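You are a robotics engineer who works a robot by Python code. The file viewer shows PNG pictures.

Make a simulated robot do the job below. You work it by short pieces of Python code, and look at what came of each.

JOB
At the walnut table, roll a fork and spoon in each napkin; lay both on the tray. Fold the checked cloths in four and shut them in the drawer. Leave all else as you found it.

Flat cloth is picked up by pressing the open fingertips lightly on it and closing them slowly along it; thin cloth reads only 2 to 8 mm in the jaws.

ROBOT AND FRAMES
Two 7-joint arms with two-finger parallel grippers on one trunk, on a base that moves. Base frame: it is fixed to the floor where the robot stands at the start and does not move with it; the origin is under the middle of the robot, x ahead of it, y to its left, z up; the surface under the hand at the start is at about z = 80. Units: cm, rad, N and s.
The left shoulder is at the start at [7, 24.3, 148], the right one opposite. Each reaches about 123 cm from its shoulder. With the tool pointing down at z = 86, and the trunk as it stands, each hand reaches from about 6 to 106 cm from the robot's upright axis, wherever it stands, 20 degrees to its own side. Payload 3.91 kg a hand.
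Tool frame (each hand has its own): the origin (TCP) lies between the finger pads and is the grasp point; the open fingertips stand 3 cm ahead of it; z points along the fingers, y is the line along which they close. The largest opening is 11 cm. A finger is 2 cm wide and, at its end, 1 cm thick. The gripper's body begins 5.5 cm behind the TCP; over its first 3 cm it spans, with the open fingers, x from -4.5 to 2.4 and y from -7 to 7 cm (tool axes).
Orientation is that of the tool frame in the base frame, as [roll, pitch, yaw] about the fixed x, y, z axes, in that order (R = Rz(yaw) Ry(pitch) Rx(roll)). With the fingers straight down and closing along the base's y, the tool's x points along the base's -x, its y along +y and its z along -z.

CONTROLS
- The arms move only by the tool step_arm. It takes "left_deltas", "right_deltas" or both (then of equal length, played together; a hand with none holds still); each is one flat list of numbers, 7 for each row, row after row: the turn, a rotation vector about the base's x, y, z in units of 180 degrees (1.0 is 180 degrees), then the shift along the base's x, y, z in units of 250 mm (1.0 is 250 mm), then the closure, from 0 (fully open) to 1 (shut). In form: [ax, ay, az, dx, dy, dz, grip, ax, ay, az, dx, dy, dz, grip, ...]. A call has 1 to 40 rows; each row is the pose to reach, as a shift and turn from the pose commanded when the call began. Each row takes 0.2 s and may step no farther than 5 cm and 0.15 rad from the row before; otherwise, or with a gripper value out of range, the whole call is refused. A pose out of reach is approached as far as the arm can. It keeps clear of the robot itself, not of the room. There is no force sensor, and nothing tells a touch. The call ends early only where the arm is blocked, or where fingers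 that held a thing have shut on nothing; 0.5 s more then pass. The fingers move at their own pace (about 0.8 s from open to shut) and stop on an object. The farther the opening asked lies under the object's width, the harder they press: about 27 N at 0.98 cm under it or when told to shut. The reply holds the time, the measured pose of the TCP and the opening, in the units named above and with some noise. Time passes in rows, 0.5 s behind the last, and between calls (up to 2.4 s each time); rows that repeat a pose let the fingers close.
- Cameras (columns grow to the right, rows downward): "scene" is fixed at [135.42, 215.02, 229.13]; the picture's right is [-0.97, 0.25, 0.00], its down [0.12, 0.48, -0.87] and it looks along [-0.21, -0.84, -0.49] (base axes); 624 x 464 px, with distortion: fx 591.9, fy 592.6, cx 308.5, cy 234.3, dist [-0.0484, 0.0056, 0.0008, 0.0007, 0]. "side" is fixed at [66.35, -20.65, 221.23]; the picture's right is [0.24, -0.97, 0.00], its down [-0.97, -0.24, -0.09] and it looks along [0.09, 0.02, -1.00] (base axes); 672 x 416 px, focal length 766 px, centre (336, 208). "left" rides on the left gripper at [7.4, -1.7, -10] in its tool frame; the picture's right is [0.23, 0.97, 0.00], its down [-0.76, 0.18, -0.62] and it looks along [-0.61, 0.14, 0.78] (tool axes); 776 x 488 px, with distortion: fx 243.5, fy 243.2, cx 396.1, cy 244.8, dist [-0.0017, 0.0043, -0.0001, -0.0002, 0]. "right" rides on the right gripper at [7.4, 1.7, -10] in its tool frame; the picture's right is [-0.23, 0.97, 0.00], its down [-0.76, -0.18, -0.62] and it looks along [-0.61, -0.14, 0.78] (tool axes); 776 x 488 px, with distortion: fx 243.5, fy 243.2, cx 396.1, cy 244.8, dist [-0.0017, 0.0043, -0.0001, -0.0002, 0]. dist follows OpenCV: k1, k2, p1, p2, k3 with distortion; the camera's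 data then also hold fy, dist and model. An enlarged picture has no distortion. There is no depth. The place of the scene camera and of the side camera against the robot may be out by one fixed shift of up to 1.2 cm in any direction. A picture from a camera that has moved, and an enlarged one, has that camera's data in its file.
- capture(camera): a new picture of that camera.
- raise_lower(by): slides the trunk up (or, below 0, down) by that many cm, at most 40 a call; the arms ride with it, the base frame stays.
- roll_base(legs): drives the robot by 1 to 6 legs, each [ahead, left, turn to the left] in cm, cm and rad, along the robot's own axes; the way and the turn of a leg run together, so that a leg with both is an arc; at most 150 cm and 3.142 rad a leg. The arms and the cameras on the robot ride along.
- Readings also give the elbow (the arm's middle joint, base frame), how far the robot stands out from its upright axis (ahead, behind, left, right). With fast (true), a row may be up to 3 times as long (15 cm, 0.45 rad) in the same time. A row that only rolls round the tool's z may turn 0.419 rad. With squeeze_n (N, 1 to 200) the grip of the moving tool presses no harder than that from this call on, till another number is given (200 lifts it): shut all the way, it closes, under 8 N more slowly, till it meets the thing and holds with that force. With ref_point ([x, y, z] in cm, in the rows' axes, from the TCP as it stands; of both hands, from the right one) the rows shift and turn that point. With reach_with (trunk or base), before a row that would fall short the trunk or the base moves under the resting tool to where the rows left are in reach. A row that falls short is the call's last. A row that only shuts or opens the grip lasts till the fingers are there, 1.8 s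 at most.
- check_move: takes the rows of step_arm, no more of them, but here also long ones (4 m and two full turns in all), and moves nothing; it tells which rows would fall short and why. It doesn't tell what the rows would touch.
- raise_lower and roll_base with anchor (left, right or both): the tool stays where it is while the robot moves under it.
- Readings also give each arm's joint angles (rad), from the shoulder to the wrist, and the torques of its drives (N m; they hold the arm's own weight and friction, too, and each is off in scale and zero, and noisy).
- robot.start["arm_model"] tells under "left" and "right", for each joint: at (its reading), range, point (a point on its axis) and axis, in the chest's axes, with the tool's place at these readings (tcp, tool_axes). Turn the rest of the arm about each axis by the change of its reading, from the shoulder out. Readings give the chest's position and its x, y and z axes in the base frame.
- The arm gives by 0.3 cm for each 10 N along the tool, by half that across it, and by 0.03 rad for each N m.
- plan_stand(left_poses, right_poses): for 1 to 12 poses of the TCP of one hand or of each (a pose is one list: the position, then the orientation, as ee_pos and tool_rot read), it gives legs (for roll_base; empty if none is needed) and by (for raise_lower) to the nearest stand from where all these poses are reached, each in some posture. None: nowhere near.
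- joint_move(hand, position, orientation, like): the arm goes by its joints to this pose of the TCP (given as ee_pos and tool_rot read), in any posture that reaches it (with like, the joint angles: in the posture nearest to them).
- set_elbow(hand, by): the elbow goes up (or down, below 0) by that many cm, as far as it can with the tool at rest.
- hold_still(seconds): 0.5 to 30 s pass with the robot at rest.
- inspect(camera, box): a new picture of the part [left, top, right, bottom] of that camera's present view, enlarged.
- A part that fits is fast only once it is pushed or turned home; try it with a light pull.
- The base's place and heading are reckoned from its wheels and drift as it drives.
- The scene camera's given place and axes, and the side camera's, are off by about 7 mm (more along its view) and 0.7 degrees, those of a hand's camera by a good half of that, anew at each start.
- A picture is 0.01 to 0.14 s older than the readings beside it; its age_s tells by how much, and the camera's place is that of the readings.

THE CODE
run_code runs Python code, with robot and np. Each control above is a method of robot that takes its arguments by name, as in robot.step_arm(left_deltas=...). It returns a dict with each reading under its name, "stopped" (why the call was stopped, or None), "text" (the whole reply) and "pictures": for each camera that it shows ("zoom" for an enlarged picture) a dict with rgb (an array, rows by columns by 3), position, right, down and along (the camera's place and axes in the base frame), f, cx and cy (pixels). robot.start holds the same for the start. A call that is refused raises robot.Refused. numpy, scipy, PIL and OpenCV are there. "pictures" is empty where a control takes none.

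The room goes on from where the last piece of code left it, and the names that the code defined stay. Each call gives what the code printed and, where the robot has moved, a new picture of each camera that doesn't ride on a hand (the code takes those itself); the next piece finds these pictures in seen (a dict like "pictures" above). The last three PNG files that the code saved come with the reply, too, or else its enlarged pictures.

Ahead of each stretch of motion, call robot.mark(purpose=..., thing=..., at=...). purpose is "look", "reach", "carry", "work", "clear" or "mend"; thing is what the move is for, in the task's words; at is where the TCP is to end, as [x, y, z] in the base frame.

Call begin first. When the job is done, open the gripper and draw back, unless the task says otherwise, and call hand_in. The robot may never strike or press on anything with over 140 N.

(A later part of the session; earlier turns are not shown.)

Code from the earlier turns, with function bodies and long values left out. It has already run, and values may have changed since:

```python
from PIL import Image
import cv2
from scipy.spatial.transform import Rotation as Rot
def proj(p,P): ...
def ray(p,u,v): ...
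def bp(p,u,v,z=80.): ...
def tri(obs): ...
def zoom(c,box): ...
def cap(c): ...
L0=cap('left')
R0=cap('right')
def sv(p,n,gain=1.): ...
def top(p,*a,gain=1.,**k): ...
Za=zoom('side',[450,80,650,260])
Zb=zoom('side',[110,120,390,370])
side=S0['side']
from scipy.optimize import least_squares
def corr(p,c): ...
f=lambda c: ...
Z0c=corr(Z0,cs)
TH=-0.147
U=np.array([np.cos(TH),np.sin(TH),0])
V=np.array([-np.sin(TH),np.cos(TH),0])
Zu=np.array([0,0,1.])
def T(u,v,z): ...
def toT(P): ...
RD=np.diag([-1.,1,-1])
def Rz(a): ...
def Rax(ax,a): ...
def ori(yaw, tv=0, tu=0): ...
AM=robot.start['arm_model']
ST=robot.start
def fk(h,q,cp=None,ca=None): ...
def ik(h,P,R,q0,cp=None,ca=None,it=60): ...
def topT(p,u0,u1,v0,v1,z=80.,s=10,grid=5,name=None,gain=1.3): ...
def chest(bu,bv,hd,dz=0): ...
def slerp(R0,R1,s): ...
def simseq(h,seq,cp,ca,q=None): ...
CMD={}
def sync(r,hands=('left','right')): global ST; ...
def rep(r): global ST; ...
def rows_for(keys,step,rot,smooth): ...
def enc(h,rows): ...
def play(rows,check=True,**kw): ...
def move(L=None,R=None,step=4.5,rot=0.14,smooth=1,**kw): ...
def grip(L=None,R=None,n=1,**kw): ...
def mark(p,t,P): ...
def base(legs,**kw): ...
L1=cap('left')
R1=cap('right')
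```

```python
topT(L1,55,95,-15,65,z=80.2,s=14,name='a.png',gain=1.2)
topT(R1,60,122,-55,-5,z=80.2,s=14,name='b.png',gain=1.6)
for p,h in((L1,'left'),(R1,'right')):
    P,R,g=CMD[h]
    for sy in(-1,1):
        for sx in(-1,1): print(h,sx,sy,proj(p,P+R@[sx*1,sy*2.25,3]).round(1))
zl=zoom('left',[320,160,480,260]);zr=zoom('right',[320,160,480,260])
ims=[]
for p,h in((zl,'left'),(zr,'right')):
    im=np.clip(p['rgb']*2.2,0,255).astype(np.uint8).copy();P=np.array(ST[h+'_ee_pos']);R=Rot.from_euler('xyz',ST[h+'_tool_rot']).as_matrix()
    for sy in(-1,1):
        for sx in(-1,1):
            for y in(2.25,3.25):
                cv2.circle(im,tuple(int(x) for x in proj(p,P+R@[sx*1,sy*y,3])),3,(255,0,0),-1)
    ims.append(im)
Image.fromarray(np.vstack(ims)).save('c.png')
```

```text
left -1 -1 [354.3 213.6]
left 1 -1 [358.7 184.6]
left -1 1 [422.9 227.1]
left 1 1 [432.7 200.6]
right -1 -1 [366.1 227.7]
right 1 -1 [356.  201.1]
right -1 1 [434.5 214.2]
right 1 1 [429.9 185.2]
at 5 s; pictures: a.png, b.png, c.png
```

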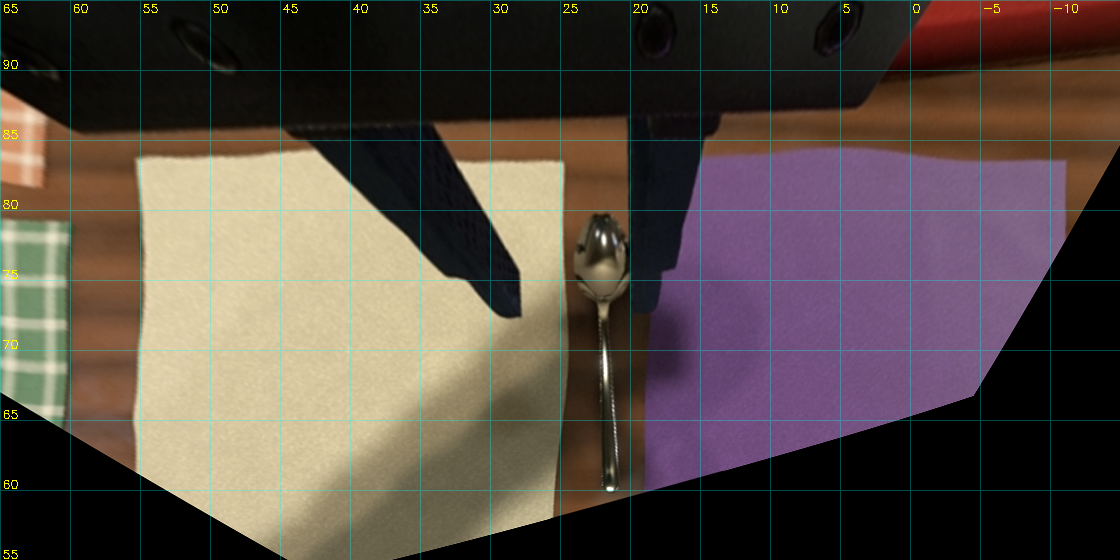

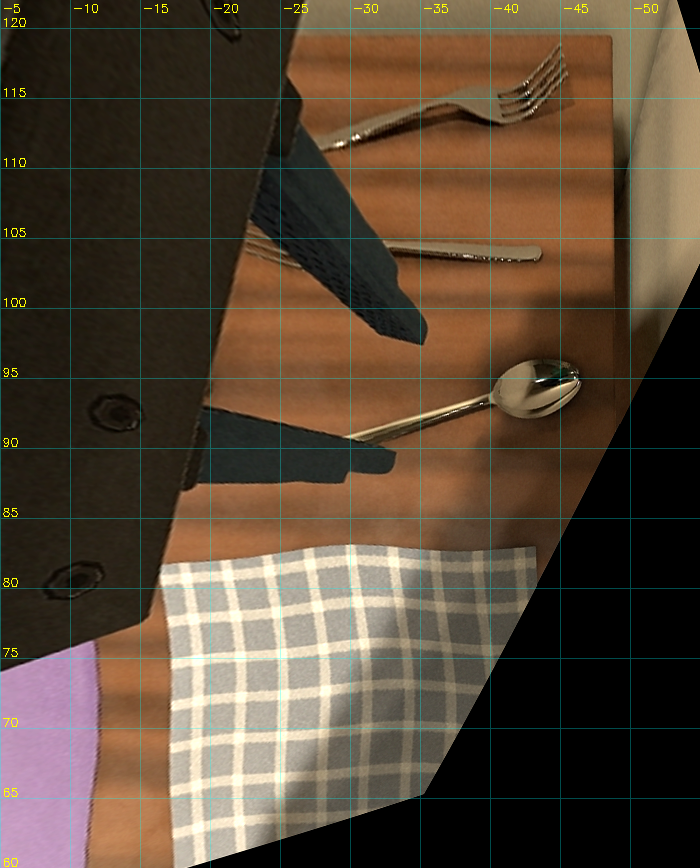

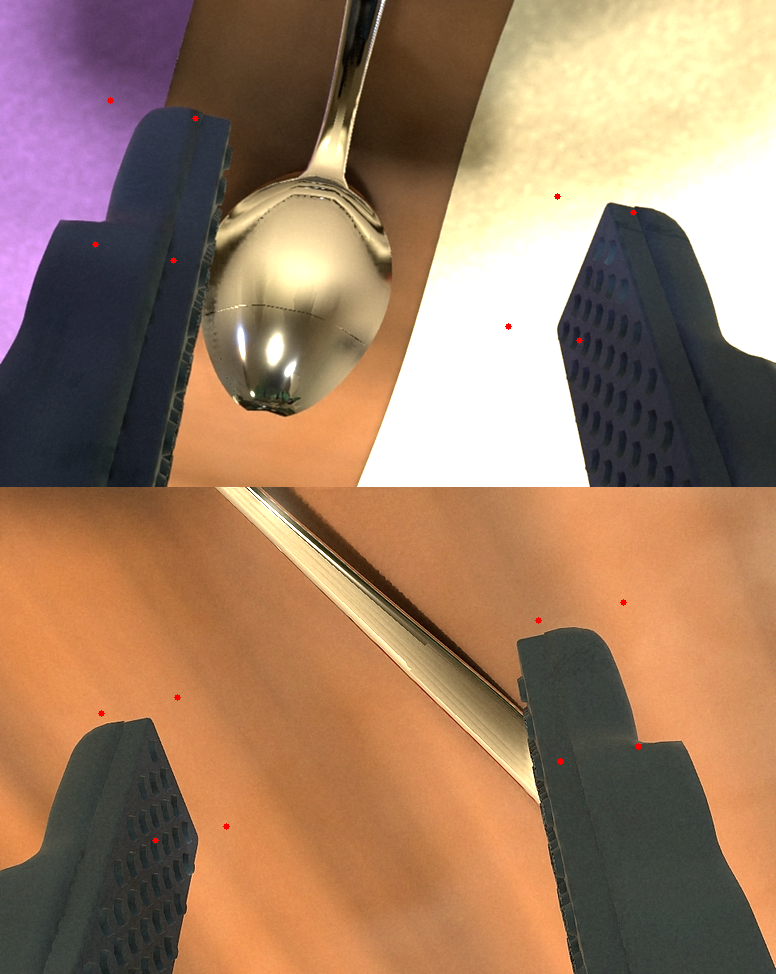

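```python
def pose(r,h): return np.array(r[h+'_ee_pos']),Rot.from_euler('xyz',r[h+'_tool_rot']).as_matrix()
for p,h,r in((L0,'left',robot.start),(R0,'right',robot.start),(L1,'left',ST),(R1,'right',ST),(zl,'left',ST),(zr,'right',ST)): p['h']=h;p['tool']=pose(r,h)
def hcorr(p,c):
    R=p['tool'][1]; return corr(p,np.r_[R@c[:3],R@c[3:6]])
fing=[(zl,(1,-2.25,3),(230,121),4),(zl,(1,2.25,3),(610,203),4),(zl,(-1,2.25,3),(557,328),4),(zr,(1,-2.25,3),(150,230),4),(zr,(-1,-2.25,3),(198,352),4),(zr,(1,2.25,3),(517,152),4),
 (L0,(1,-5.5,3),(308,173),1.2),(L0,(1,5.5,3),(497,213),1.2),(L0,(-1,5.5,3),(483,237),1.2),(R0,(1,-5.5,3),(302,218),1.2),(R0,(-1,-5.5,3),(315,240),1.2),(R0,(1,5.5,3),(484,180),1.2)]
def viaT(p,u,v,z=80.2): return (p,*proj(p,T(u,v,z)))
obs={'cFL':[(L0,695,199),viaT(L1,83.75,55.3),(side,45,69)],'cFR':[(L0,516,111),viaT(L1,83.55,24.75),(seen['side'],192,130)],'pFL':[(L0,468,89),(Zb,290,37)],
 'pFR':[viaT(L1,83.55,-11.1),(R0,605,208),(Zb,539,142)],'gFL':[(R0,578,194),(Zb,570,182)],'gFR':[(R0,389,215),viaT(R1,82.95,-43.25),(side,530,280)],'tBR':[viaT(R1,119.4,-48.65),(Za,577,63)],
 'gr':[(L0,758,183),viaT(L1,79.1,60.0)],'or':[(L0,744,204),viaT(L1,81.7,61.8)],'pNL':[(Zb,173,286)]}
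names=list(obs)
def camfix(p,x):
    if 'h' in p:
        q=hcorr(p,x[0:6] if p['h']=='left' else x[6:12])
        if p is not L0 and p is not R0: q['position']=q['position']+np.r_[x[18:20],0]
        return q
    return corr(p,x[12:18])
def res(x):
    o=[x[0:3]/.007,x[3:6]/.35,x[6:9]/.007,x[9:12]/.35,x[12:15]/.012,x[15:18]/.8,x[18:20]/.4,[(x[20]-80.1)/.6],[x[21]/.1,x[22]/.1]]
    for p,t,uv,sg in fing:
        q=hcorr(p,x[0:6] if p['h']=='left' else x[6:12]); t=np.array(t,float); t[1]+=np.sign(t[1])*x[21]; t[0]*=1+x[22]
        o.append((proj(q,p['tool'][0]+p['tool'][1]@t)-uv)/sg)
    for i,k in enumerate(names):
        X=np.r_[x[23+2*i:25+2*i],x[20]-(.15 if k=='tBR' else 0)]
        for p,u,v in obs[k]: o.append((proj(camfix(p,x),X)-[u,v])/(1.5 if p['f']>1000 else 1))
    return np.concatenate(o)
x0=np.r_[np.zeros(20),80.1,0,0,np.concatenate([bp(*obs[k][0])[:2] for k in names])]
sol=least_squares(res,x0);x=sol.x;sd=np.sqrt(np.diag(np.linalg.inv(sol.jac.T@sol.jac)))
print(x[:23].round(3));print(sd[:23].round(3));print(res(x).round(1))
CH={'left':x[0:6],'right':x[6:12]};CS=x[12:18].copy();CS[3:5]-=x[18:20]
print('spoonA',[toT(bp(corr(Zb,CS),*proj(Zb,T(u,v,80.3)),z=z)).round(2) for u,v,z in((59.9,21.2,80.5),(72.5,21.85,81.7),(78.9,21.9,81.5))],[toT(bp(hcorr(L1,CH['left']),*proj(L1,T(u,v,80.2)),z=z)).round(2) for u,v,z in((60,21.4,80.5),(73.4,22,81.7))])
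print('spoonB',[toT(bp(corr(Za,CS),*proj(Za,T(u,v,81)),z=z)).round(2) for u,v,z in((88.7,-28.7,80.5),(92.1,-41.3,81.7),(93.5,-47.5,81.5))],toT(bp(hcorr(R1,CH['right']),*proj(R1,T(93.5,-40.2,80.2)),z=81.7)).round(2))
print('neck A',tri([(corr(Zb,CS),*proj(Zb,T(72.5,21.85,80.3))),(hcorr(L1,CH['left']),*proj(L1,T(73.4,22,80.2)))]))
print('neck B',tri([(corr(Za,CS),*proj(Za,T(92.1,-41.3,81))),(hcorr(R1,CH['right']),*proj(R1,T(93.5,-40.2,80.2)))]))
```

```text
[ 4.0000e-03 -7.0000e-03  0.0000e+00 -1.3000e-01 -4.2300e-01  2.7900e-01
  1.0000e-03  6.0000e-03 -1.0000e-03  1.3600e-01  3.9200e-01 -1.2700e-01
  1.0000e-03 -1.0000e-03  1.1000e-02  3.9600e-01  5.0000e-03 -1.3300e+00
 -9.7000e-02  1.4500e-01  8.0184e+01  8.8000e-02 -4.9000e-02]
[0.002 0.005 0.003 0.092 0.052 0.129 0.004 0.006 0.004 0.104 0.071 0.119
 0.005 0.005 0.003 0.703 0.659 0.405 0.122 0.12  0.131 0.032 0.022]
[ 0.6 -1.   0.  -0.4 -1.2  0.8  0.1  0.9 -0.2  0.4  1.1 -0.4  0.  -0.1
  0.9  0.5  0.  -1.7 -0.2  0.4  0.1  0.9 -0.5 -0.3  0.1 -0.3  0.2  0.2
  0.2 -0.1  0.7 -0.3  0.1 -0.2  1.1  0.6 -0.9 -0.3 -0.1 -0.3  0.1  0.5
 -1.2  0.4 -0.   0.4 -1.1  0.1  0.2 -0.  -0.5  0.2 -0.2 -0.2  0.1  0.5
  0.1  0.4  0.6  0.1  0.1  0.2  0.2 -0.1 -0.  -0.1  0.1 -0.3 -0.2 -0.2
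 -0.3 -0.1 -0.3  0.7 -0.3 -0.1 -0.1  0.3 -0.1 -0.3  0.  -0.4  0.   0.2
 -0.3 -0.2  0.7 -0.8 -0.7  0.9  0.5 -0.   0. ]
spoonA [array([60.28, 20.79, 80.5 ]), array([72.7 , 21.29, 81.7 ]), array([78.99, 21.46, 81.5 ])] [array([60.35, 20.85, 80.5 ]), array([72.8 , 21.32, 81.7 ])]
spoonB [array([ 89.41, -28.34,  80.5 ]), array([ 92.73, -40.57,  81.7 ]), array([ 94.21, -46.71,  81.5 ])] [ 92.68 -40.62  81.7 ]
neck A (array([75.03688429, 10.40036089, 81.87364097]), [array([-0.2, -0.2]), array([-0.2, -0.2])])
neck B (array([ 85.79365967, -53.73980044,  81.54541634]), [array([-0.2,  0.2]), array([-0.2,  0.1])])
at 5 s; pictures: none, as the robot has not moved
```

```python
def hc(h,box=None):
    r=robot.capture(camera=h) if box is None else robot.inspect(camera=h,box=[int(b) for b in box])
    p=r['pictures'][h if box is None else 'zoom']; p['h']=h; p['tool']=pose(ST,h); return hcorr(p,CH[h])
def sc(box=None): return corr(cap('side') if box is None else zoom('side',box),CS)
mark('reach','spoons',T(92,-38,83.5))
move(L=[(T(70.3,21.2,87),ori(2.3),3.5),(T(70.3,21.2,83.6),None,3.2)],R=[(T(92,-38,87),ori(105),3.5),(T(92,-38,83.55),None,3.2)],step=[3,1.5])
grip(0,0,squeeze_n=15)
a=hc('left',[250,60,530,260]);b=hc('right',[250,60,530,260]);sv(a,'left.png',1.3);sv(b,'right.png',1.5)
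```

```text
t 7.3 stopped None
  left uvz [70.22 21.33 83.67] dev [-0.08  0.13  0.07] rot 0.005 gap 3.19 elb [ 33.  56. 104.] q [ 0.4   0.5  -0.97  1.8   0.6  -1.61  0.85]
  right uvz [ 91.95 -37.95  83.69] dev [-0.05  0.05  0.14] rot 0.004 gap 3.2 elb [ 44. -23.  98.] q [ 0.32  0.11  0.44  1.41 -0.04 -1.74 -2.15]
t 9.3 stopped None
  left uvz [70.23 21.27 83.67] dev [-0.07  0.07  0.07] rot 0.003 gap 0.59 elb [ 33.  56. 104.] q [ 0.4   0.5  -0.97  1.8   0.61 -1.61  0.85]
  right uvz [ 91.98 -37.97  83.72] dev [-0.02  0.03  0.17] rot 0.003 gap 0.59 elb [ 44. -23.  98.] q [ 0.32  0.11  0.44  1.41 -0.04 -1.74 -2.15]
at 9 s; pictures: scene, side, left.png, right.png
```

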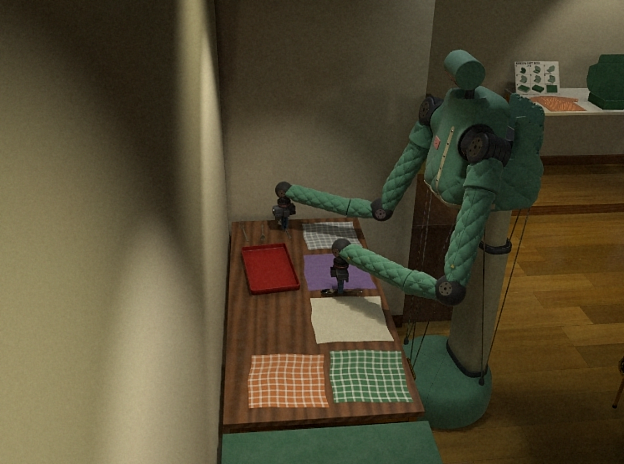

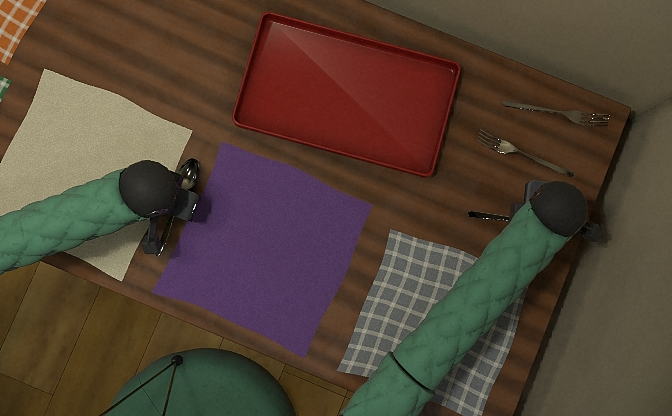

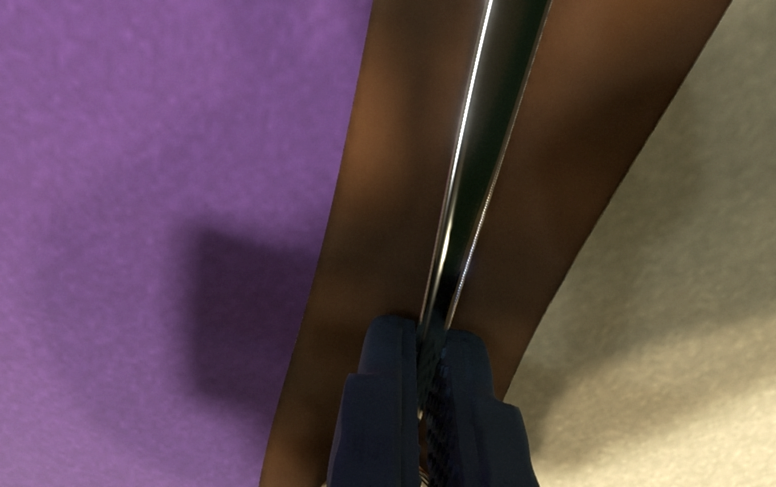

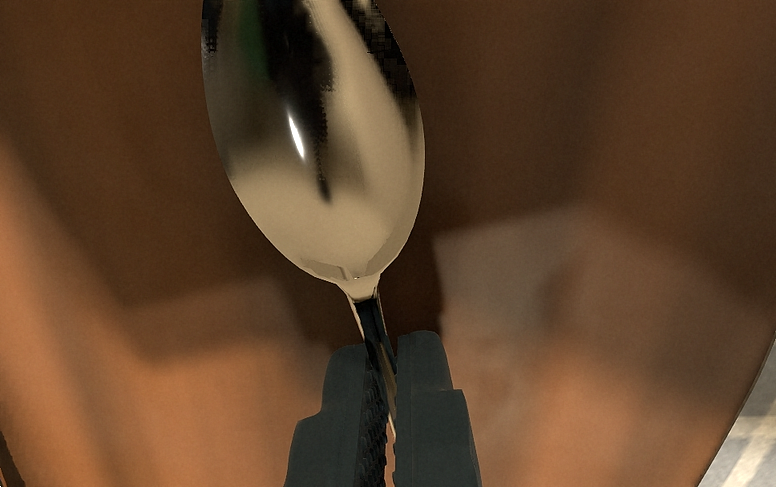

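```python
mark('carry','spoons onto the napkins',T(76,2.8,83.9))
move(L=[(T(70.5,22,89),ori(6),None),(T(76,39.8,89),ori(90),None),(T(76,39.8,83.9),None,None)],R=[(T(91,-37,89.5),ori(104),None),(T(76,2.8,89),ori(90),None),(T(76,2.8,83.85),None,None)],step=[3,4.5,1.8])
a=hc('left');b=hc('right');sv(a,'left.png',1.2);sv(b,'right.png',1.3)
```

```text
t 13.7 stopped None
  left uvz [75.9  40.   83.94] dev [-0.1   0.2   0.04] rot 0.005 gap 0.59 elb [ 27.  54. 101.] q [ 0.24  0.45 -0.47  1.68  0.51 -1.69  1.9 ]
  right uvz [75.99  2.9  83.92] dev [-0.01  0.1   0.07] rot 0.007 gap 0.59 elb [ 28. -11.  94.] q [ 0.04 -0.11 -0.15  1.76 -0.11 -1.81 -1.3 ]
at 14 s; pictures: scene, side, left.png, right.png
```

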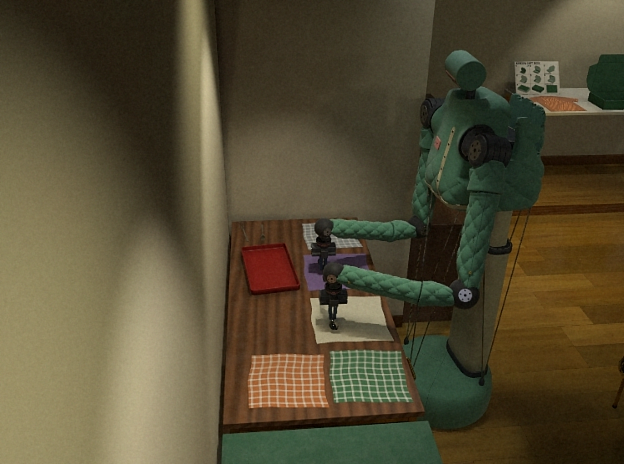

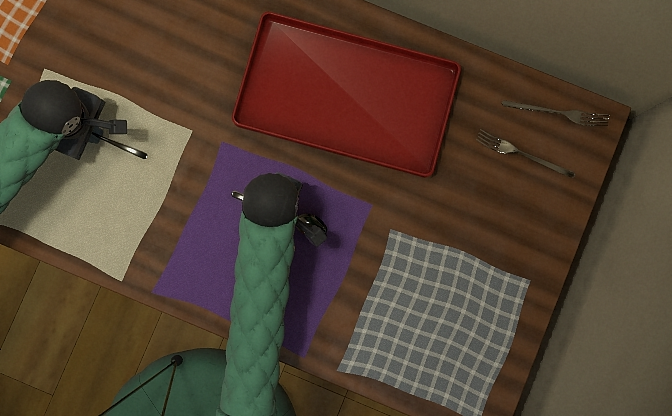

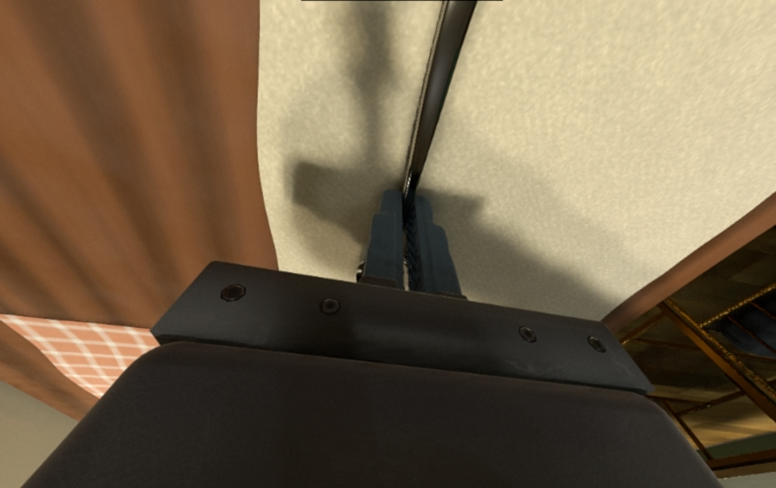

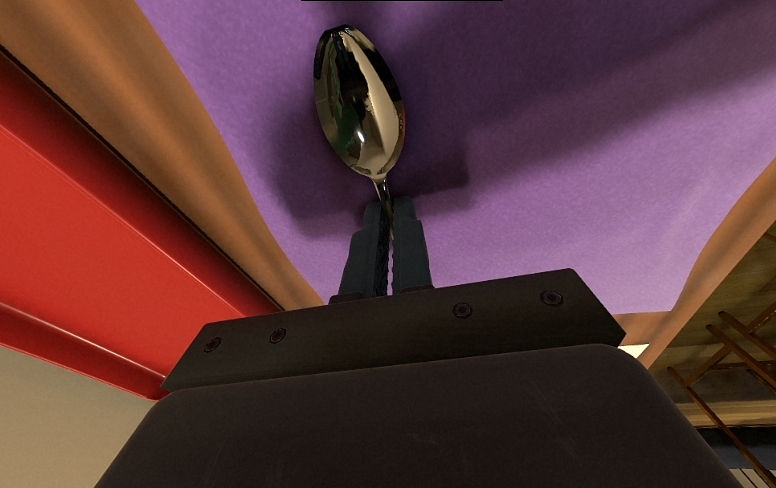

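```python
za=zoom('scene',[300,290,370,345]);sv(za,'a.png',1.4)
zb=sc([60,90,180,180]);sv(zb,'b.png',1.3)
zc=zoom('scene',[295,235,365,290]);sv(zc,'c.png',1.6)
print(toT(bp(corr(seen['side'],CS),146,156,80.5)),toT(bp(corr(seen['side'],CS),232,194,80.5)))
```

```text
[76.01649691 30.12581542 80.5       ] [75.73961065 12.73267368 80.5       ]
at 14 s; pictures: a.png, b.png, c.png
```

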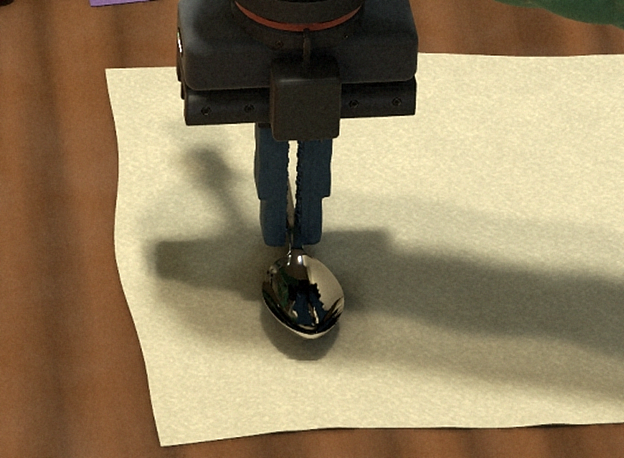

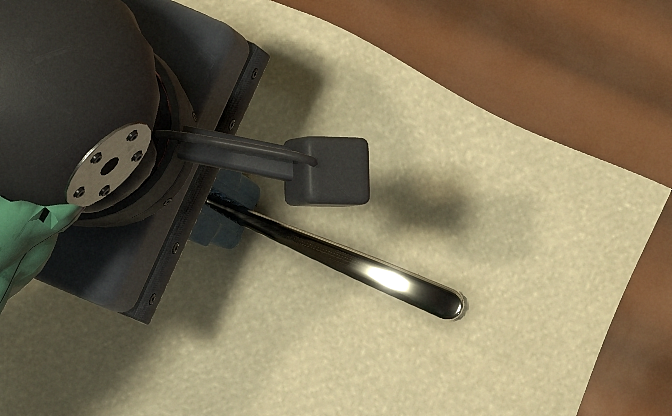

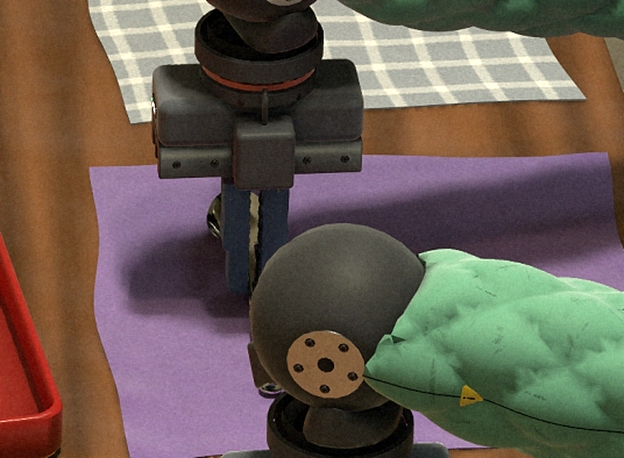

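```python
Zac=corr(Za,CS)
F2=[toT(bp(Zac,*proj(Za,T(u,v,81)),z=z)) for u,v,z in((110.3,-27.1,80.4),(112.7,-38.3,81.6))]
F1=[toT(bp(Zac,*proj(Za,T(u,v,81)),z=z)) for u,v,z in((102.55,-44.4,80.4),(102.8,-33,81.6))]
print(F2,F1)
def gp(F,d=9.6):
    e=(F[1]-F[0])[:2];e/=np.linalg.norm(e);return F[0][:2]+d*e,np.degrees(np.arctan2(e[1],e[0]))
g2,a2=gp(F2);g1,a1=gp(F1);print(g2,a2,g1,a1)
def tip(u,v,z,R): return T(u,v,z)-3*R[:,2]
mark('clear','spoons',T(76,2.8,90))
grip(2.8,2.8)
R2=ori(180+a2,-12)
mark('reach','fork',tip(*g2,80.7,R2))
move(L=[(T(76,40,90),None,None),(T(80,62,97),ori(-30),3.5)],R=[(T(76,2.8,90),None,None),(tip(g2[0]-1,g2[1],87.5,R2),R2,2.8)],step=[3,4.5])
b=hc('right');sv(b,'right.png',1.6);topT(b,100,124,-52,-22,z=81.4,s=24,name='a.png',gain=1.8)
```

```text
[array([110.90522812, -26.51824017,  80.4       ]), array([113.03509741, -37.40220222,  81.6       ])] [array([103.38155954, -43.81310719,  80.4       ]), array([103.21036589, -32.28436625,  81.6       ])]
[112.74887173 -35.93954466] -78.92777719535971 [103.23902204 -34.21416543] 90.85073929845632
t 15.1 stopped None
  left uvz [75.94 39.89 84.  ] dev [-0.06  0.09  0.1 ] rot 0.005 gap 2.79 elb [ 27.  54. 101.] q [ 0.24  0.45 -0.47  1.68  0.51 -1.69  1.9 ]
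  right uvz [75.97  2.91 83.9 ] dev [-0.03  0.11  0.05] rot 0.006 gap 2.81 elb [ 28. -11.  94.] q [ 0.04 -0.11 -0.15  1.76 -0.11 -1.82 -1.3 ]
t 19.4 stopped None
  left uvz [79.94 62.15 97.07] dev [-0.06  0.15  0.07] rot 0.006 gap 3.38 elb [ 30.  74. 120.] q [ 0.55  0.91 -0.7   1.61  1.02 -1.55 -0.22]
  right uvz [111.08 -35.94  90.55] dev [-0.04  0.    0.12] rot 0.004 gap 2.81 elb [ 57. -30. 107.] q [ 0.58  0.31  0.11  1.07  0.22 -1.48 -1.87]
at 19 s; pictures: scene, side, right.png, a.png
```

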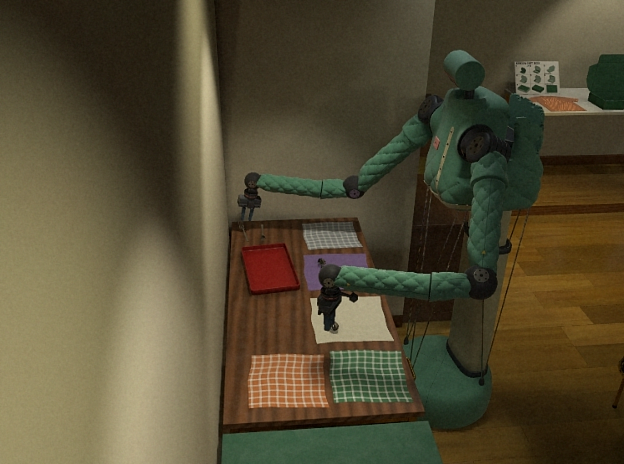

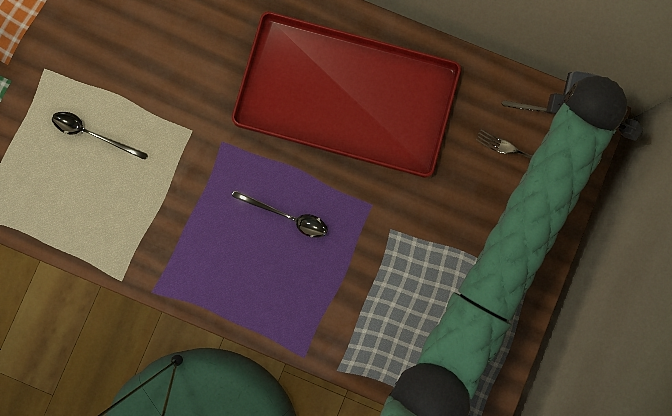

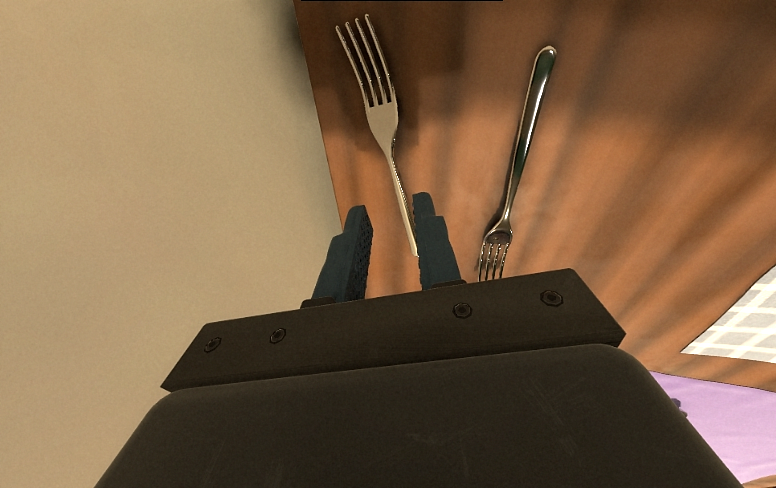

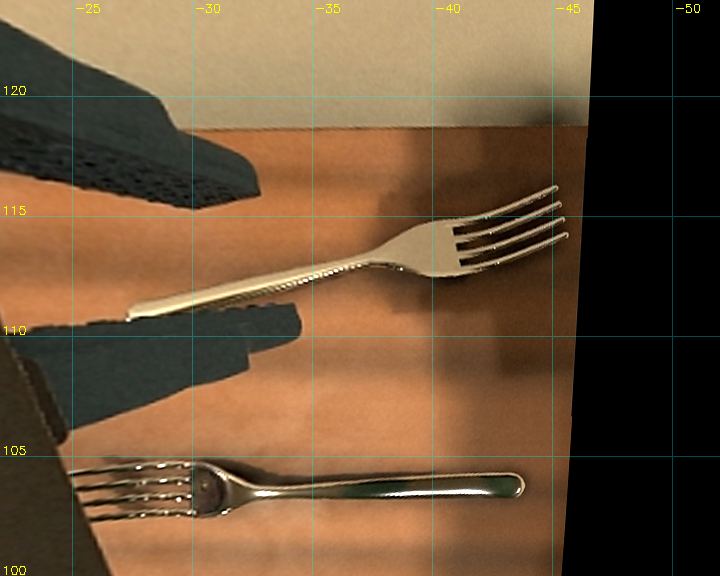

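```python
g2,a2=gp(F2,9.3);g2=g2+[.08,0]
move(R=[(tip(*g2,83,R2),None,2.5),(tip(*g2,80.6,R2),None,None)],step=[3,1.3])
r=grip(R=0,squeeze_n=15)
assert r['right_finger_gap']>.3
mark('carry','fork onto the purple napkin',tip(75.9,2.7,82.1,ori(90,-12)))
R2b=ori(90,-12)
move(R=[(tip(g2[0]-1.5,g2[1]+1,87,R2),None,None),(tip(76,2.6,87,R2b),R2b,None),(tip(76,2.6,83,R2b),None,None)],step=[3,4.5,2])
b=hc('right',[230,0,570,260]);sv(b,'right.png',1.6);sv(zoom('scene',[295,235,365,290]),'a.png',1.6)
```

```text
t 20.8 stopped None
  left uvz [79.97 62.11 97.03] dev [-0.03  0.11  0.03] rot 0.007 gap 3.38 elb [ 30.  74. 120.] q [ 0.55  0.91 -0.7   1.61  1.02 -1.55 -0.22]
  right uvz [112.1  -35.54  83.54] dev [-0.05  0.1   0.01] rot 0.004 gap 2.5 elb [ 58. -30. 108.] q [ 0.62  0.3   0.09  0.88  0.22 -1.32 -1.88]
t 22.3 stopped None
  left uvz [79.98 62.1  97.04] dev [-0.02  0.1   0.04] rot 0.007 gap 3.38 elb [ 30.  74. 120.] q [ 0.55  0.91 -0.7   1.61  1.02 -1.55 -0.22]
  right uvz [112.1  -35.55  83.57] dev [-0.05  0.09  0.04] rot 0.006 gap 0.65 elb [ 58. -30. 108.] q [ 0.61  0.3   0.09  0.89  0.21 -1.32 -1.87]
t 26.1 stopped None
  left uvz [80.   62.1  97.03] dev [-0.    0.1   0.03] rot 0.007 gap 3.38 elb [ 31.  73. 119.] q [ 0.55  0.9  -0.7   1.61  1.01 -1.56 -0.22]
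  right uvz [75.34  2.64 86.  ] dev [-0.04  0.04  0.07] rot 0.003 gap 0.65 elb [ 24. -12.  94.] q [-0.04 -0.1  -0.17  1.88 -0.17 -1.65 -1.3 ]
at 26 s; pictures: scene, side, right.png, a.png
```

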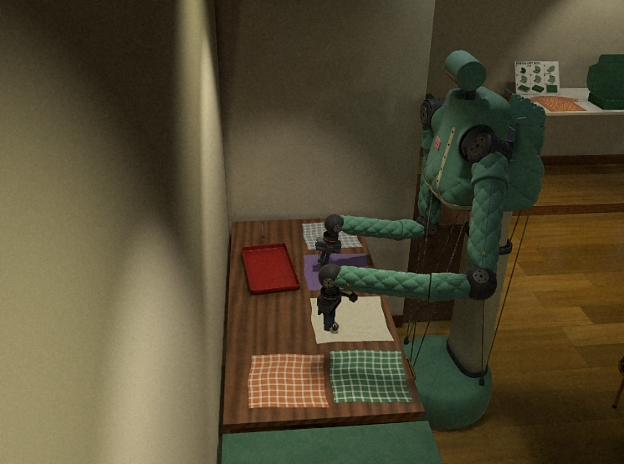

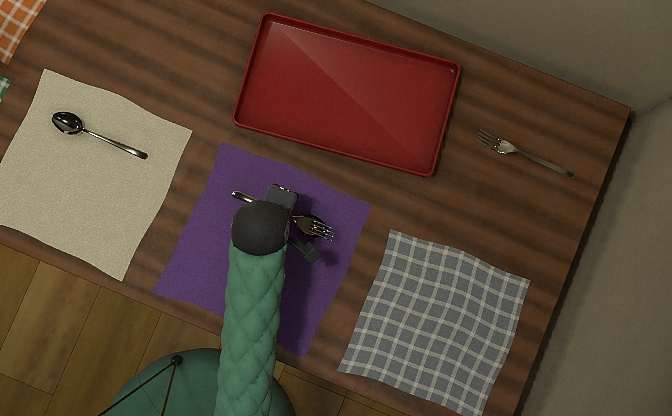

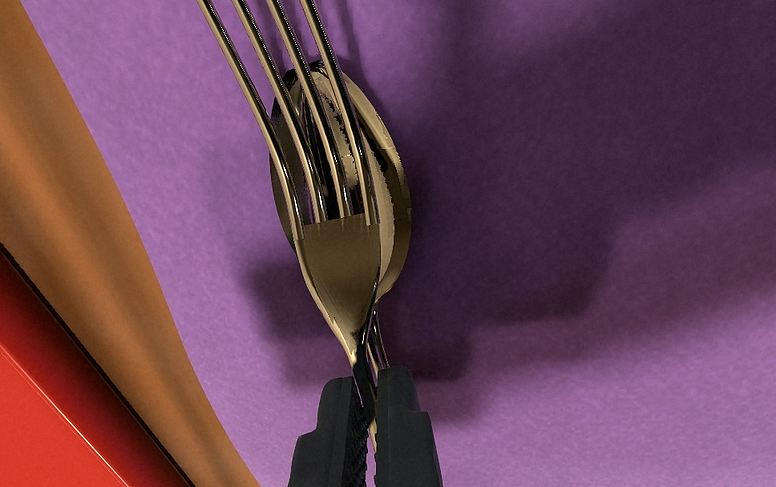

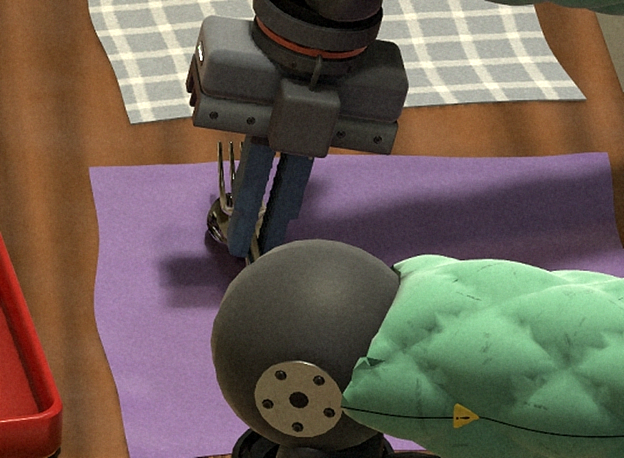

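```python
move(R=[(tip(76.1,2.5,81.8,R2b),None,None)],step=.7)
grip(R=2.6)
g1,a1=gp(F1,9.3);g1=g1+[.2,0]
R1o=ori(a1)
mark('reach','second fork',T(*g1,83.6))
move(R=[(tip(75,2.5,87,R2b),None,None),(T(*g1,89.5),R1o,2.6),(T(*g1,83.55),None,None)],step=[3,4.5,2])
r=grip(R=0,squeeze_n=15)
assert r['right_finger_gap']>.3
mark('carry','fork onto the cream napkin',T(76,40,84.8))
move(R=[(T(g1[0]-1,g1[1]+1,90),None,None),(T(76,40,90),ori(90),None),(T(76,40,86),None,None)],step=[3,4.8,2])
b=hc('right',[230,0,570,260]);sv(b,'right.png',1.3);sv(zoom('scene',[300,290,370,345]),'a.png',1.4);topT(sc([200,130,380,280]),66,88,-14,20,z=81,s=24,name='b.png',gain=1.6)
```

```text
t 26.9 stopped None
  left uvz [79.97 62.11 97.04] dev [-0.03  0.11  0.04] rot 0.007 gap 3.38 elb [ 31.  73. 119.] q [ 0.55  0.9  -0.7   1.61  1.01 -1.56 -0.22]
  right uvz [75.45  2.54 84.81] dev [-0.02  0.04  0.08] rot 0.004 gap 0.65 elb [ 24. -12.  94.] q [-0.04 -0.1  -0.17  1.86 -0.17 -1.63 -1.3 ]
t 27.8 stopped None
  left uvz [79.97 62.11 97.03] dev [-0.03  0.11  0.03] rot 0.007 gap 3.38 elb [ 31.  73. 119.] q [ 0.55  0.9  -0.7   1.61  1.01 -1.56 -0.22]
  right uvz [75.44  2.58 84.79] dev [-0.04  0.08  0.06] rot 0.004 gap 2.56 elb [ 24. -12.  94.] q [-0.04 -0.1  -0.17  1.86 -0.17 -1.63 -1.3 ]
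t 31.5 stopped None
  left uvz [80.01 62.1  97.02] dev [0.01 0.1  0.02] rot 0.006 gap 3.38 elb [ 30.  74. 120.] q [ 0.55  0.91 -0.7   1.61  1.02 -1.55 -0.22]
  right uvz [103.39 -34.48  83.58] dev [-0.06  0.04  0.03] rot 0.005 gap 2.56 elb [ 53. -29. 104.] q [ 0.5   0.26  0.16  1.1   0.15 -1.62 -1.7 ]
t 32.8 stopped None
  left uvz [79.96 62.13 97.04] dev [-0.04  0.13  0.04] rot 0.007 gap 3.38 elb [ 30.  74. 120.] q [ 0.55  0.91 -0.7   1.61  1.02 -1.55 -0.22]
  right uvz [103.43 -34.45  83.62] dev [-0.01  0.06  0.07] rot 0.002 gap 0.67 elb [ 53. -29. 104.] q [ 0.5   0.26  0.16  1.09  0.16 -1.62 -1.7 ]
t 38.4 stopped None
  left uvz [79.97 62.11 97.04] dev [-0.03  0.11  0.04] rot 0.007 gap 3.38 elb [ 31.  73. 120.] q [ 0.55  0.9  -0.7   1.62  1.01 -1.56 -0.22]
  right uvz [76.04 40.1  86.14] dev [0.04 0.1  0.14] rot 0.005 gap 0.67 elb [ 48.  -3. 103.] q [ 0.5  -0.16 -0.86  1.26  0.27 -1.69 -0.55]
at 38 s; pictures: scene, side, right.png, a.png, b.png
```

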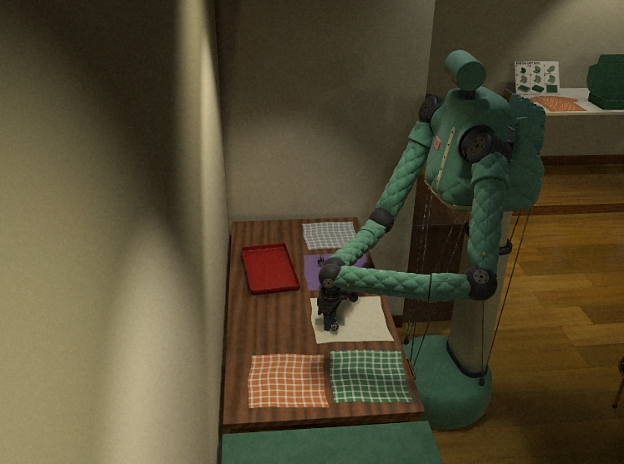

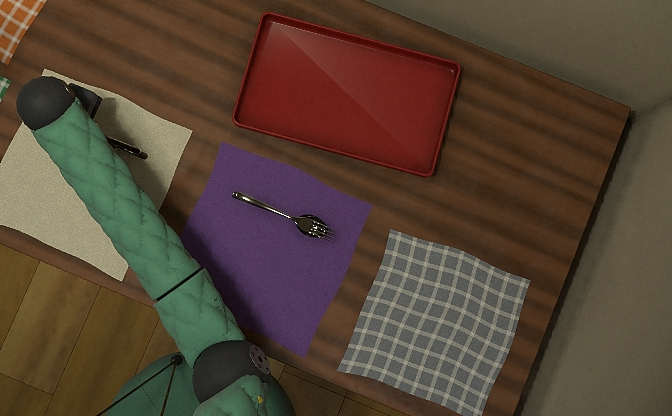

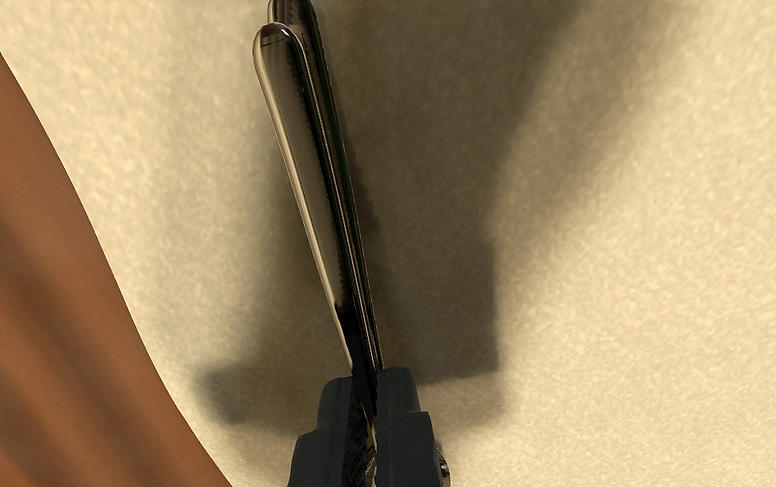

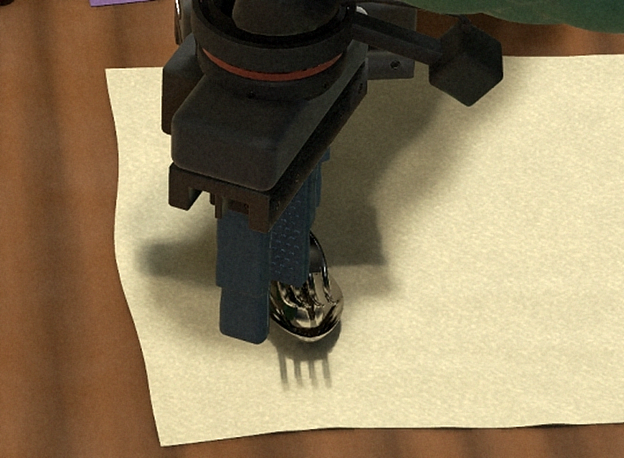

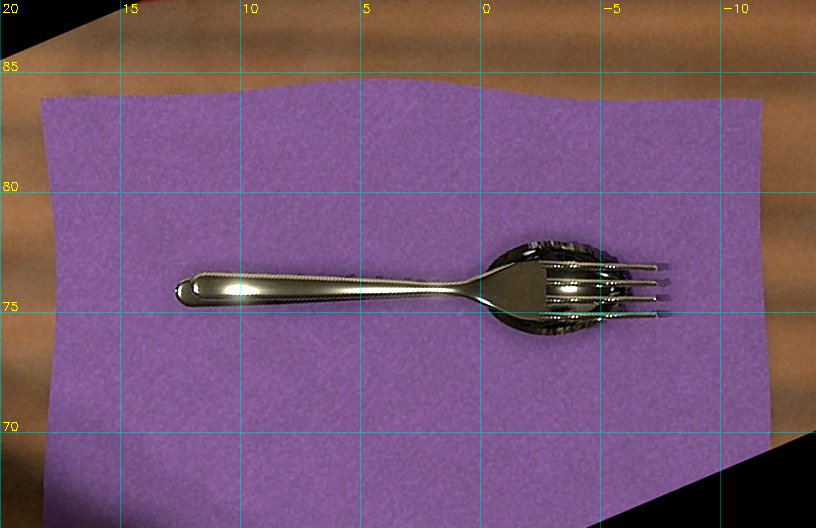

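```python
move(R=[(T(75.95,39.8,84.8),None,None)],step=.7)
grip(R=2.6)
for bu,bv in [(10,23)]:
    cp,ca=chest(bu,bv,TH,0)
    for c in (39.5,3.2):
      for h,sg in (('right',-1),('left',1)):
        simseq(h,[(T(82,c+sg*12.5,83),ori(-sg*90)),(T(72,c+sg*12.5,84),ori(-sg*90,-40)),(T(76,c+sg*12,83),ori(-sg*90,35)),(T(70,c+sg*12,84),ori(-sg*90,-50)),(T(64,c+sg*12,83),ori(-sg*90,35)),(T(60,c+sg*12,84),ori(-sg*90,-50))],cp,ca)
```

```text
t 39.4 stopped None
  left uvz [79.97 62.13 97.04] dev [-0.03  0.13  0.04] rot 0.007 gap 3.38 elb [ 31.  73. 120.] q [ 0.55  0.9  -0.7   1.62  1.01 -1.56 -0.22]
  right uvz [75.94 39.92 84.95] dev [-0.01  0.12  0.15] rot 0.004 gap 0.67 elb [ 48.  -3. 103.] q [ 0.49 -0.16 -0.86  1.24  0.27 -1.67 -0.55]
t 40.2 stopped None
  left uvz [79.96 62.13 97.04] dev [-0.04  0.13  0.04] rot 0.007 gap 3.38 elb [ 31.  73. 120.] q [ 0.55  0.9  -0.7   1.61  1.01 -1.56 -0.22]
  right uvz [75.98 39.87 84.9 ] dev [0.03 0.07 0.1 ] rot 0.004 gap 2.57 elb [ 48.  -3. 103.] q [ 0.49 -0.16 -0.86  1.24  0.27 -1.67 -0.55]
right [82. 27. 83.] err 0.000 [ 0.45  0.14 -0.79  1.43  0.42 -1.67 -0.82] elbow [ 44.  -6. 100.]
right [72. 27. 84.] err 0.000 [ 0.22  0.3  -0.97  1.81 -0.24 -1.31 -0.52] elbow [ 32. -14.  97.]
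right [76. 28. 83.] err 0.000 [ 0.56  0.12 -0.87  1.23  0.94 -1.98 -0.74] elbow [ 49.  -5. 103.]
right [70. 28. 84.] err 0.000 [ 0.33  0.39 -1.22  1.82 -0.39 -1.3  -0.24] elbow [ 36. -19.  99.]
right [64. 27. 83.] err 0.000 [ 0.41  0.22 -0.93  1.53  0.97 -1.99 -0.57] elbow [ 42. -10.  99.]
right [60. 28. 84.] err 0.000 [ 0.28  0.44 -1.34  1.95 -0.48 -1.41 -0.15] elbow [ 33. -21.  99.]
left [82. 52. 83.] err 0.000 [ 0.56  0.73 -0.99  1.58  0.88 -1.41 -0.88] elbow [ 43.  81. 113.]
left [72. 52. 84.] err 0.000 [ 0.2   0.9  -0.93  1.95  0.05 -0.97 -0.41] elbow [ 28.  88. 112.]
left [76. 51. 83.] err 0.000 [ 0.63  0.65 -1.04  1.39  1.25 -1.84 -0.94] elbow [ 46.  77. 112.]
left [70. 51. 84.] err 0.000 [ 0.12  0.9  -0.93  1.98 -0.25 -0.91 -0.23] elbow [ 25.  88. 112.]
left [64. 51. 83.] err 0.000 [ 0.5   0.79 -1.07  1.68  1.27 -1.77 -0.79] elbow [ 39.  84. 113.]
left [60. 52. 84.] err 0.000 [ 0.01  0.99 -1.    2.1  -0.42 -0.97 -0.08] elbow [ 21.  91. 115.]
right [82. -9. 83.] err 0.000 [ 0.32  0.58 -0.55  1.57  0.66 -1.58 -1.12] elbow [ 36. -29. 105.]
right [72. -9. 84.] err 0.000 [-0.12  0.68 -0.43  1.95  0.12 -0.95 -0.86] elbow [ 17. -34. 104.]
right [76. -9. 83.] err 0.000 [ 0.48  0.59 -0.75  1.38  1.04 -1.99 -1.05] elbow [ 42. -29. 108.]
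right [70. -9. 84.] err 0.000 [-0.14  0.77 -0.54  1.97 -0.16 -0.8  -0.56] elbow [ 16. -37. 107.]
right [64. -9. 83.] err 0.000 [ 0.3   0.73 -0.75  1.67  1.11 -1.93 -0.91] elbow [ 33. -35. 108.]
right [60. -9. 84.] err 0.000 [-0.32  0.85 -0.54  2.09 -0.33 -0.81 -0.39] elbow [ 10. -41. 111.]
left [82. 16. 83.] err 0.000 [ 0.69  0.23 -1.18  1.39  0.72 -1.52 -0.57] elbow [ 53.  56. 107.]
left [72. 16. 84.] err 0.000 [ 0.54  0.37 -1.38  1.77 -0.08 -1.38 -0.16] elbow [ 46.  63. 104.]
left [76. 15. 83.] err 0.000 [ 0.68  0.14 -1.09  1.19  1.14 -1.86 -0.65] elbow [ 53.  52. 107.]
left [70. 15. 84.] err 0.000 [ 0.53  0.37 -1.47  1.79 -0.29 -1.39 -0.05] elbow [ 45.  64. 103.]
left [64. 15. 83.] err 0.000 [ 0.54  0.24 -1.13  1.49  1.13 -1.85 -0.47] elbow [ 47.  57. 103.]
left [60. 15. 84.] err 0.000 [ 0.48  0.4  -1.57  1.91 -0.38 -1.51  0.02] elbow [ 42.  65. 102.]
at 41 s; pictures: scene, side
```

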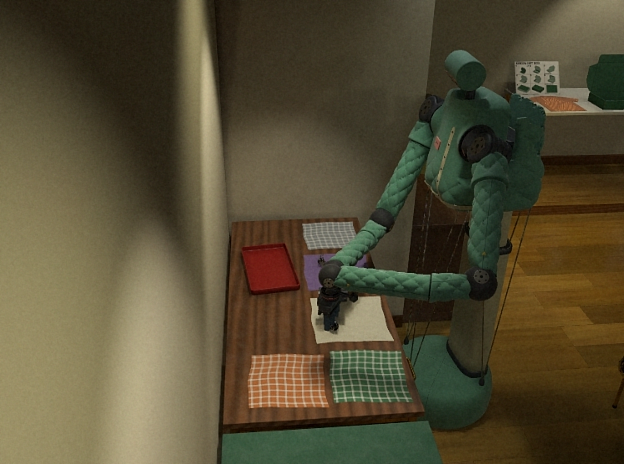

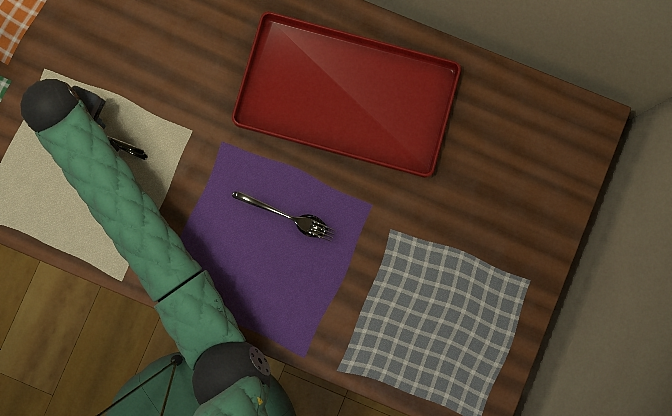

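```python
def leg_to(u,v,hd):
    x,y,h=ST['robot x, y, heading']; d=Rz(-h)@(T(u,v,0)-[x,y,0]); a=hd-h
    if abs(a)>1e-3:
        M=np.array([[np.sin(a),-(1-np.cos(a))],[1-np.cos(a),np.sin(a)]])/a; d=np.linalg.solve(M,d[:2])
    return [float(d[0]),float(d[1]),float(a)]
mark('reach','cream napkin, far edge',T(81.7,27,83))
move(L=[(T(80.5,59,96),ori(-48),None),(T(81.7,52,90),ori(-90),3.6)],R=[(T(76,39.5,90),None,None),(T(81.7,27,90),ori(90),3.6)],step=[3,4])
r=base([leg_to(10,23,TH)],anchor='both')
a=hc('left');b=hc('right');sv(a,'left.png',1.1)
A=topT(a,62,90,20,60,z=80.2,s=18,gain=1.1);B=topT(b,62,90,20,60,z=80.2,s=18,gain=1.2);Image.fromarray(np.vstack([A,B])).save('a.png')
topT(corr(seen['side'],CS),50,90,20,60,z=80.2,s=18,name='b.png')
```

```text
t 42.9 stopped None
  left uvz [81.63 52.09 90.  ] dev [-0.07  0.09  0.  ] rot 0.005 gap 3.38 elb [ 35.  70. 118.] q [ 0.63  0.82 -0.93  1.58  0.97 -1.45 -1.12]
  right uvz [81.73 27.09 90.11] dev [0.03 0.09 0.11] rot 0.004 gap 3.47 elb [ 50. -12. 102.] q [ 0.5   0.02 -0.77  1.46  0.36 -1.79 -0.63]
[13.38, 21.78, -0.141] [78.0, 27.0, 70.0, 38.0]
t 47.4 stopped None
  left uvz [81.63 52.25 90.12] dev [0. 0. 0.] rot 0.000 gap 3.38 elb [ 41.  83. 115.] q [ 0.59  0.76 -0.94  1.69  0.9  -1.51 -0.85]
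  right uvz [81.77 27.28 90.16] dev [0. 0. 0.] rot 0.000 gap 3.47 elb [ 45.  -6. 102.] q [ 0.49  0.15 -0.76  1.54  0.44 -1.8  -0.8 ]
at 47 s; pictures: scene, side, left.png, a.png, b.png
```

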